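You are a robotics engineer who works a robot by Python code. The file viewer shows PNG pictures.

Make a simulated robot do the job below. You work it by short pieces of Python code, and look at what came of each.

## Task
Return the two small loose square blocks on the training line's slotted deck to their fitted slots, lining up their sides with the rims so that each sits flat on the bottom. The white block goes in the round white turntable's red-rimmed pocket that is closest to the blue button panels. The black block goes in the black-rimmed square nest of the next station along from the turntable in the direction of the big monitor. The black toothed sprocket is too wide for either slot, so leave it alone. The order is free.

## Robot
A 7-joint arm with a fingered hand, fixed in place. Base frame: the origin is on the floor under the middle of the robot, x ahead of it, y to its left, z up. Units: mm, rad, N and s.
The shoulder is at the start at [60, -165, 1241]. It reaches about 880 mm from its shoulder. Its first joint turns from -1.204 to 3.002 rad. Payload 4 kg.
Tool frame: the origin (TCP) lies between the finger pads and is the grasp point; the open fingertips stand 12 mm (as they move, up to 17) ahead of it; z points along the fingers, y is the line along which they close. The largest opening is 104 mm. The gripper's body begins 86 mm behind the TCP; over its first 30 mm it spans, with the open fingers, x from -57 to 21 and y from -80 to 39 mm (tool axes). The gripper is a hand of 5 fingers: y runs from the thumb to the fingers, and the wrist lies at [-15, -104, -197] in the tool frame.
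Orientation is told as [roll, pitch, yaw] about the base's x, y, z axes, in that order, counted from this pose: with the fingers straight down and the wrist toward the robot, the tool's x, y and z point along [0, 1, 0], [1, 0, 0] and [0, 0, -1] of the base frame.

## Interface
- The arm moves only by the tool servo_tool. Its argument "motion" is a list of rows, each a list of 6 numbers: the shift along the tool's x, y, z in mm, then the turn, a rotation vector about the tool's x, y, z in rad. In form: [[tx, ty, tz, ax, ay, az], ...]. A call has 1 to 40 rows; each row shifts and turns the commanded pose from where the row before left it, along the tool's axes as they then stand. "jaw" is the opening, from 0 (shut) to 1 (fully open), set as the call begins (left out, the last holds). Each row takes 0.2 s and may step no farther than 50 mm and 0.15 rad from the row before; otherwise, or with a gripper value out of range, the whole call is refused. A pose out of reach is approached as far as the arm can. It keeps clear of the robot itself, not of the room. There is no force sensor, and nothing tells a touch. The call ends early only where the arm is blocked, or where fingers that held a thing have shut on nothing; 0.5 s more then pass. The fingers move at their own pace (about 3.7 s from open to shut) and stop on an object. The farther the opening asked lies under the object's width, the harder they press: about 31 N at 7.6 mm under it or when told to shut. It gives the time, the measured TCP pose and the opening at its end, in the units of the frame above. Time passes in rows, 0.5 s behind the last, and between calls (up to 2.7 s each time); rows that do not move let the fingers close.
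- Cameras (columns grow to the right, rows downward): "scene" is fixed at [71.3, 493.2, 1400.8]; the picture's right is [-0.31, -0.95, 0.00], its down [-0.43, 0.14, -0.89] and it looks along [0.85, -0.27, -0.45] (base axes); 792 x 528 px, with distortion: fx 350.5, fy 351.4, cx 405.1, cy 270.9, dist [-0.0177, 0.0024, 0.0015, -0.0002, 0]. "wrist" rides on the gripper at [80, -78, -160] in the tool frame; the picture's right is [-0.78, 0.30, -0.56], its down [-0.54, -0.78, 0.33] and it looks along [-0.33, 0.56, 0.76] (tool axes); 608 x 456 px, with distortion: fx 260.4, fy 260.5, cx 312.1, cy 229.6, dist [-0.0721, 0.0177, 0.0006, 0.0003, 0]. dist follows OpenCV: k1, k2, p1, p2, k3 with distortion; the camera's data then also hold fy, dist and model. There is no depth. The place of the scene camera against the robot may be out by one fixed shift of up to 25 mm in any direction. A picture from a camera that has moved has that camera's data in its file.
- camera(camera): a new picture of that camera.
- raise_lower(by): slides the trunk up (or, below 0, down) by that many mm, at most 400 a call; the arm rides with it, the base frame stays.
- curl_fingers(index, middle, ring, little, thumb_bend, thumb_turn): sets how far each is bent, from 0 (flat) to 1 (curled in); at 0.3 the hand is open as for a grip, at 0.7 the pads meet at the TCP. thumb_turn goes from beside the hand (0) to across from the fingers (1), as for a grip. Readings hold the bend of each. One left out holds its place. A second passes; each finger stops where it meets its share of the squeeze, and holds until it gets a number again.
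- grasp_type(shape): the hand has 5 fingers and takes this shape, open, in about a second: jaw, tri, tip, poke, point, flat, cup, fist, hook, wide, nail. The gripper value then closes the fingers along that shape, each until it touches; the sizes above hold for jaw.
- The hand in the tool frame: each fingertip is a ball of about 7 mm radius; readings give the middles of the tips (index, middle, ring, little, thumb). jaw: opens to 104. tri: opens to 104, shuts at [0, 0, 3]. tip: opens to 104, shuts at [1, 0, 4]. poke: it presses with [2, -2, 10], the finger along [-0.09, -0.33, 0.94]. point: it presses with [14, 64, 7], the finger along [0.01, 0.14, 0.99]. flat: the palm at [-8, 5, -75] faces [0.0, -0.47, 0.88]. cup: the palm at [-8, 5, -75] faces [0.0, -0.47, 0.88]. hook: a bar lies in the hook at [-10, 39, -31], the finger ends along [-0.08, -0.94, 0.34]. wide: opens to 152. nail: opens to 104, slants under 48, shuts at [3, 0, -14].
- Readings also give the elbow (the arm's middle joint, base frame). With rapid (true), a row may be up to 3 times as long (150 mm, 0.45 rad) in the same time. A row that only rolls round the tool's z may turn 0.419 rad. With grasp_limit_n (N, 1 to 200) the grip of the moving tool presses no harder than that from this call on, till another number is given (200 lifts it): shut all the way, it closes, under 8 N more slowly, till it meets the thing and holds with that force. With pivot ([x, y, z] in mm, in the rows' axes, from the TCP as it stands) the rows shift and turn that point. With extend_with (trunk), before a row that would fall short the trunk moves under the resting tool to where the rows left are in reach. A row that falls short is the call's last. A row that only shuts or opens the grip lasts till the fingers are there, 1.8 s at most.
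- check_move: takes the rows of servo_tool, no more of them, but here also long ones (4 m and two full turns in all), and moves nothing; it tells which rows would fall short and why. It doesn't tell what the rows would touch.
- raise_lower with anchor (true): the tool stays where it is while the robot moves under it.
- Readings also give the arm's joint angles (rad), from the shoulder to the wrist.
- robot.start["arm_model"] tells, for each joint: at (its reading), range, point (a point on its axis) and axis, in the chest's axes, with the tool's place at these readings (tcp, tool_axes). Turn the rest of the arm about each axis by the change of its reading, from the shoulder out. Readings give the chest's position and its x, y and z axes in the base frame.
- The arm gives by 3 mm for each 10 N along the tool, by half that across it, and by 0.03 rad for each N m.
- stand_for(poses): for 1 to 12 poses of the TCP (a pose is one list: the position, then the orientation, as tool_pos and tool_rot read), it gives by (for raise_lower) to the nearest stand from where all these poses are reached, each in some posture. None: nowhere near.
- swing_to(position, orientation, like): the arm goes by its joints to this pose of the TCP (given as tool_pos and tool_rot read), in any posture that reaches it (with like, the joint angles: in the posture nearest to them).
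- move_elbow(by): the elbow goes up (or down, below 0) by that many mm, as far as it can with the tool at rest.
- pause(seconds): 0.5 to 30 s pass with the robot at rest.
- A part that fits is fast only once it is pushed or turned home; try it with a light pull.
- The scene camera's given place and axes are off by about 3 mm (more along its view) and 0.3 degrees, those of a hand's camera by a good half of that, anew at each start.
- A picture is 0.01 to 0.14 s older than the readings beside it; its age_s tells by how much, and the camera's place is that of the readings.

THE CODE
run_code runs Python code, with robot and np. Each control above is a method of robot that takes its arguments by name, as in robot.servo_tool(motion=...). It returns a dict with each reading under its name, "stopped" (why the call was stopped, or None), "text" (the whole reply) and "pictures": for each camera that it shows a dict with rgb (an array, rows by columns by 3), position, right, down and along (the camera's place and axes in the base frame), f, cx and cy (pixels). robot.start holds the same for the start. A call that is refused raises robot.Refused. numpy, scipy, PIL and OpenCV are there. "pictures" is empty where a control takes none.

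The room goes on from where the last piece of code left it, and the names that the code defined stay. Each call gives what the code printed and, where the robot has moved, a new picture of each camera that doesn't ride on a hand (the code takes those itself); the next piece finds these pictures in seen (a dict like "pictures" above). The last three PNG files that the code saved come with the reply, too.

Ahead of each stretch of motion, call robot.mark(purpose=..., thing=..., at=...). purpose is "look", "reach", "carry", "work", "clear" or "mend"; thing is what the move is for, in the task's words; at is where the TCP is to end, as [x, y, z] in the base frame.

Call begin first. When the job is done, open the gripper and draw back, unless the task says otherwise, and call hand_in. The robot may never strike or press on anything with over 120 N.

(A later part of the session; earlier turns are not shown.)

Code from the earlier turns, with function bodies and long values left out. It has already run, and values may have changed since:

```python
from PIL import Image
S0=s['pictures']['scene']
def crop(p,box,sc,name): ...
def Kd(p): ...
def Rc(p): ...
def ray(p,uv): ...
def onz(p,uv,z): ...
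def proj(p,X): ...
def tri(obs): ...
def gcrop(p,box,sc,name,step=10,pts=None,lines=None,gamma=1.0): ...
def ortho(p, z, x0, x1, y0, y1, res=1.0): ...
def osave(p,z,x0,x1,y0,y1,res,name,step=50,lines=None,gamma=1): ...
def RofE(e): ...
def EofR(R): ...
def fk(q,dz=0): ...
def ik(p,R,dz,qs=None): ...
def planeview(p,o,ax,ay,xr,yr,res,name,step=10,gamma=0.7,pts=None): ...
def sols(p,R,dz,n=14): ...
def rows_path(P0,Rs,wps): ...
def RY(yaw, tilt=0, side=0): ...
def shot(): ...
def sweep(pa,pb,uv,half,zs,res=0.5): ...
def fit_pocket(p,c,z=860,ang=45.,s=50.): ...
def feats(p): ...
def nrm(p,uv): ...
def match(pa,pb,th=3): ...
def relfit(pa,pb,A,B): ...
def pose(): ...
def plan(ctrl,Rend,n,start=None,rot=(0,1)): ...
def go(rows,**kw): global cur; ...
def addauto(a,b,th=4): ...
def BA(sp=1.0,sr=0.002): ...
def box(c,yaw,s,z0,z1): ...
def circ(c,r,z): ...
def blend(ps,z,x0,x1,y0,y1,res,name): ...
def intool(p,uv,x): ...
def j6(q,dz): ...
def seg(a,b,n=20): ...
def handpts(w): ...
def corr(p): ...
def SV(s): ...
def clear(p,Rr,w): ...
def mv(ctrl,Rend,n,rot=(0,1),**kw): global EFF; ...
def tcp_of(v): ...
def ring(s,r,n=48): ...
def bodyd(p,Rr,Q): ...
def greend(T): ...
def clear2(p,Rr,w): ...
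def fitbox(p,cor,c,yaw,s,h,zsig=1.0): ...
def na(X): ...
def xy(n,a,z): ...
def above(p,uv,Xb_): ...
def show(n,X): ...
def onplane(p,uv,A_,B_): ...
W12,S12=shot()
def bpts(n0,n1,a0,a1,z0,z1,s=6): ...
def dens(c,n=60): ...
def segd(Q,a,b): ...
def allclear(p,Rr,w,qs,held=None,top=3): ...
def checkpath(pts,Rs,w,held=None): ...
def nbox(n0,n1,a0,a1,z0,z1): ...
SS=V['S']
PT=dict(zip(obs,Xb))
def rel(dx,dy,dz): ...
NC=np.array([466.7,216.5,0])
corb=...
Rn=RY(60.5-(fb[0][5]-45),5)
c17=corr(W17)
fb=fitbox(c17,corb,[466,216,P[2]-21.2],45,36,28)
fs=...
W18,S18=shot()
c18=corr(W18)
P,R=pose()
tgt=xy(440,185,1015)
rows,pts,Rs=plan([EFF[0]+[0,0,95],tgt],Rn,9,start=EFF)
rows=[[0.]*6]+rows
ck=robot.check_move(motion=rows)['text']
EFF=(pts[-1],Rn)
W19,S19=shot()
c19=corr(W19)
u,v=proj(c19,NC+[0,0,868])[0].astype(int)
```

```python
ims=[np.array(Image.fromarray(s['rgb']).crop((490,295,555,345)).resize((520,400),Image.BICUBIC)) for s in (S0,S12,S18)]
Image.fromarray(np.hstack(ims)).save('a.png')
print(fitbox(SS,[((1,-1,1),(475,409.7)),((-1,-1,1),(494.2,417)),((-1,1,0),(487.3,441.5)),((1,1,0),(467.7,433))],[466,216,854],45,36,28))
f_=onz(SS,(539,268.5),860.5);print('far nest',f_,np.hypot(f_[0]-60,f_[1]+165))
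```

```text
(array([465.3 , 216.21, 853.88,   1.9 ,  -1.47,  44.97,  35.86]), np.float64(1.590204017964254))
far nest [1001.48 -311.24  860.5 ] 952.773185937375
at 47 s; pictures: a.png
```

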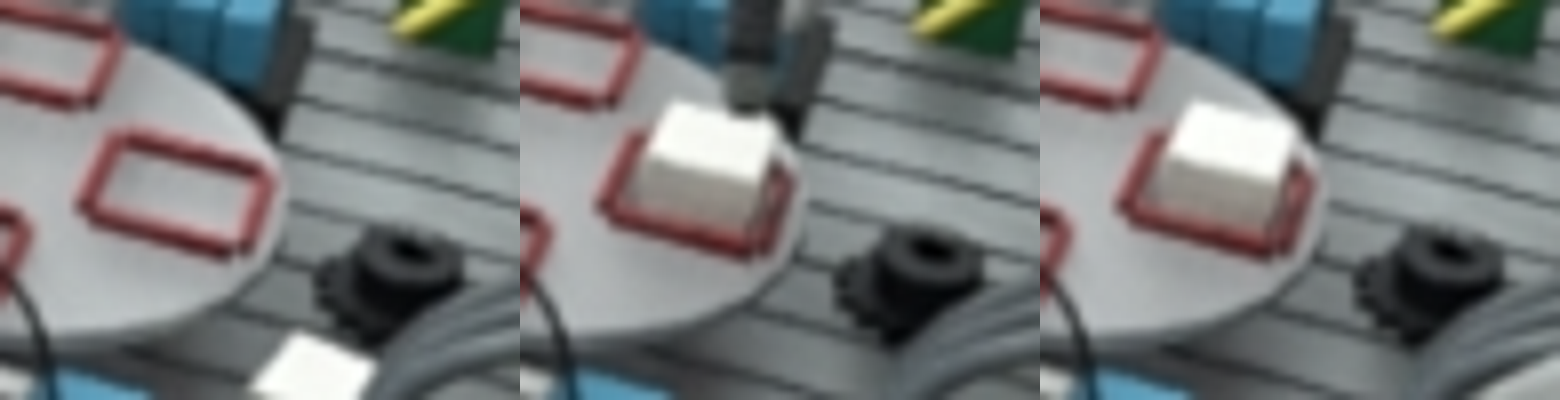

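Request:
hand_in()

```text
Handed in.
```

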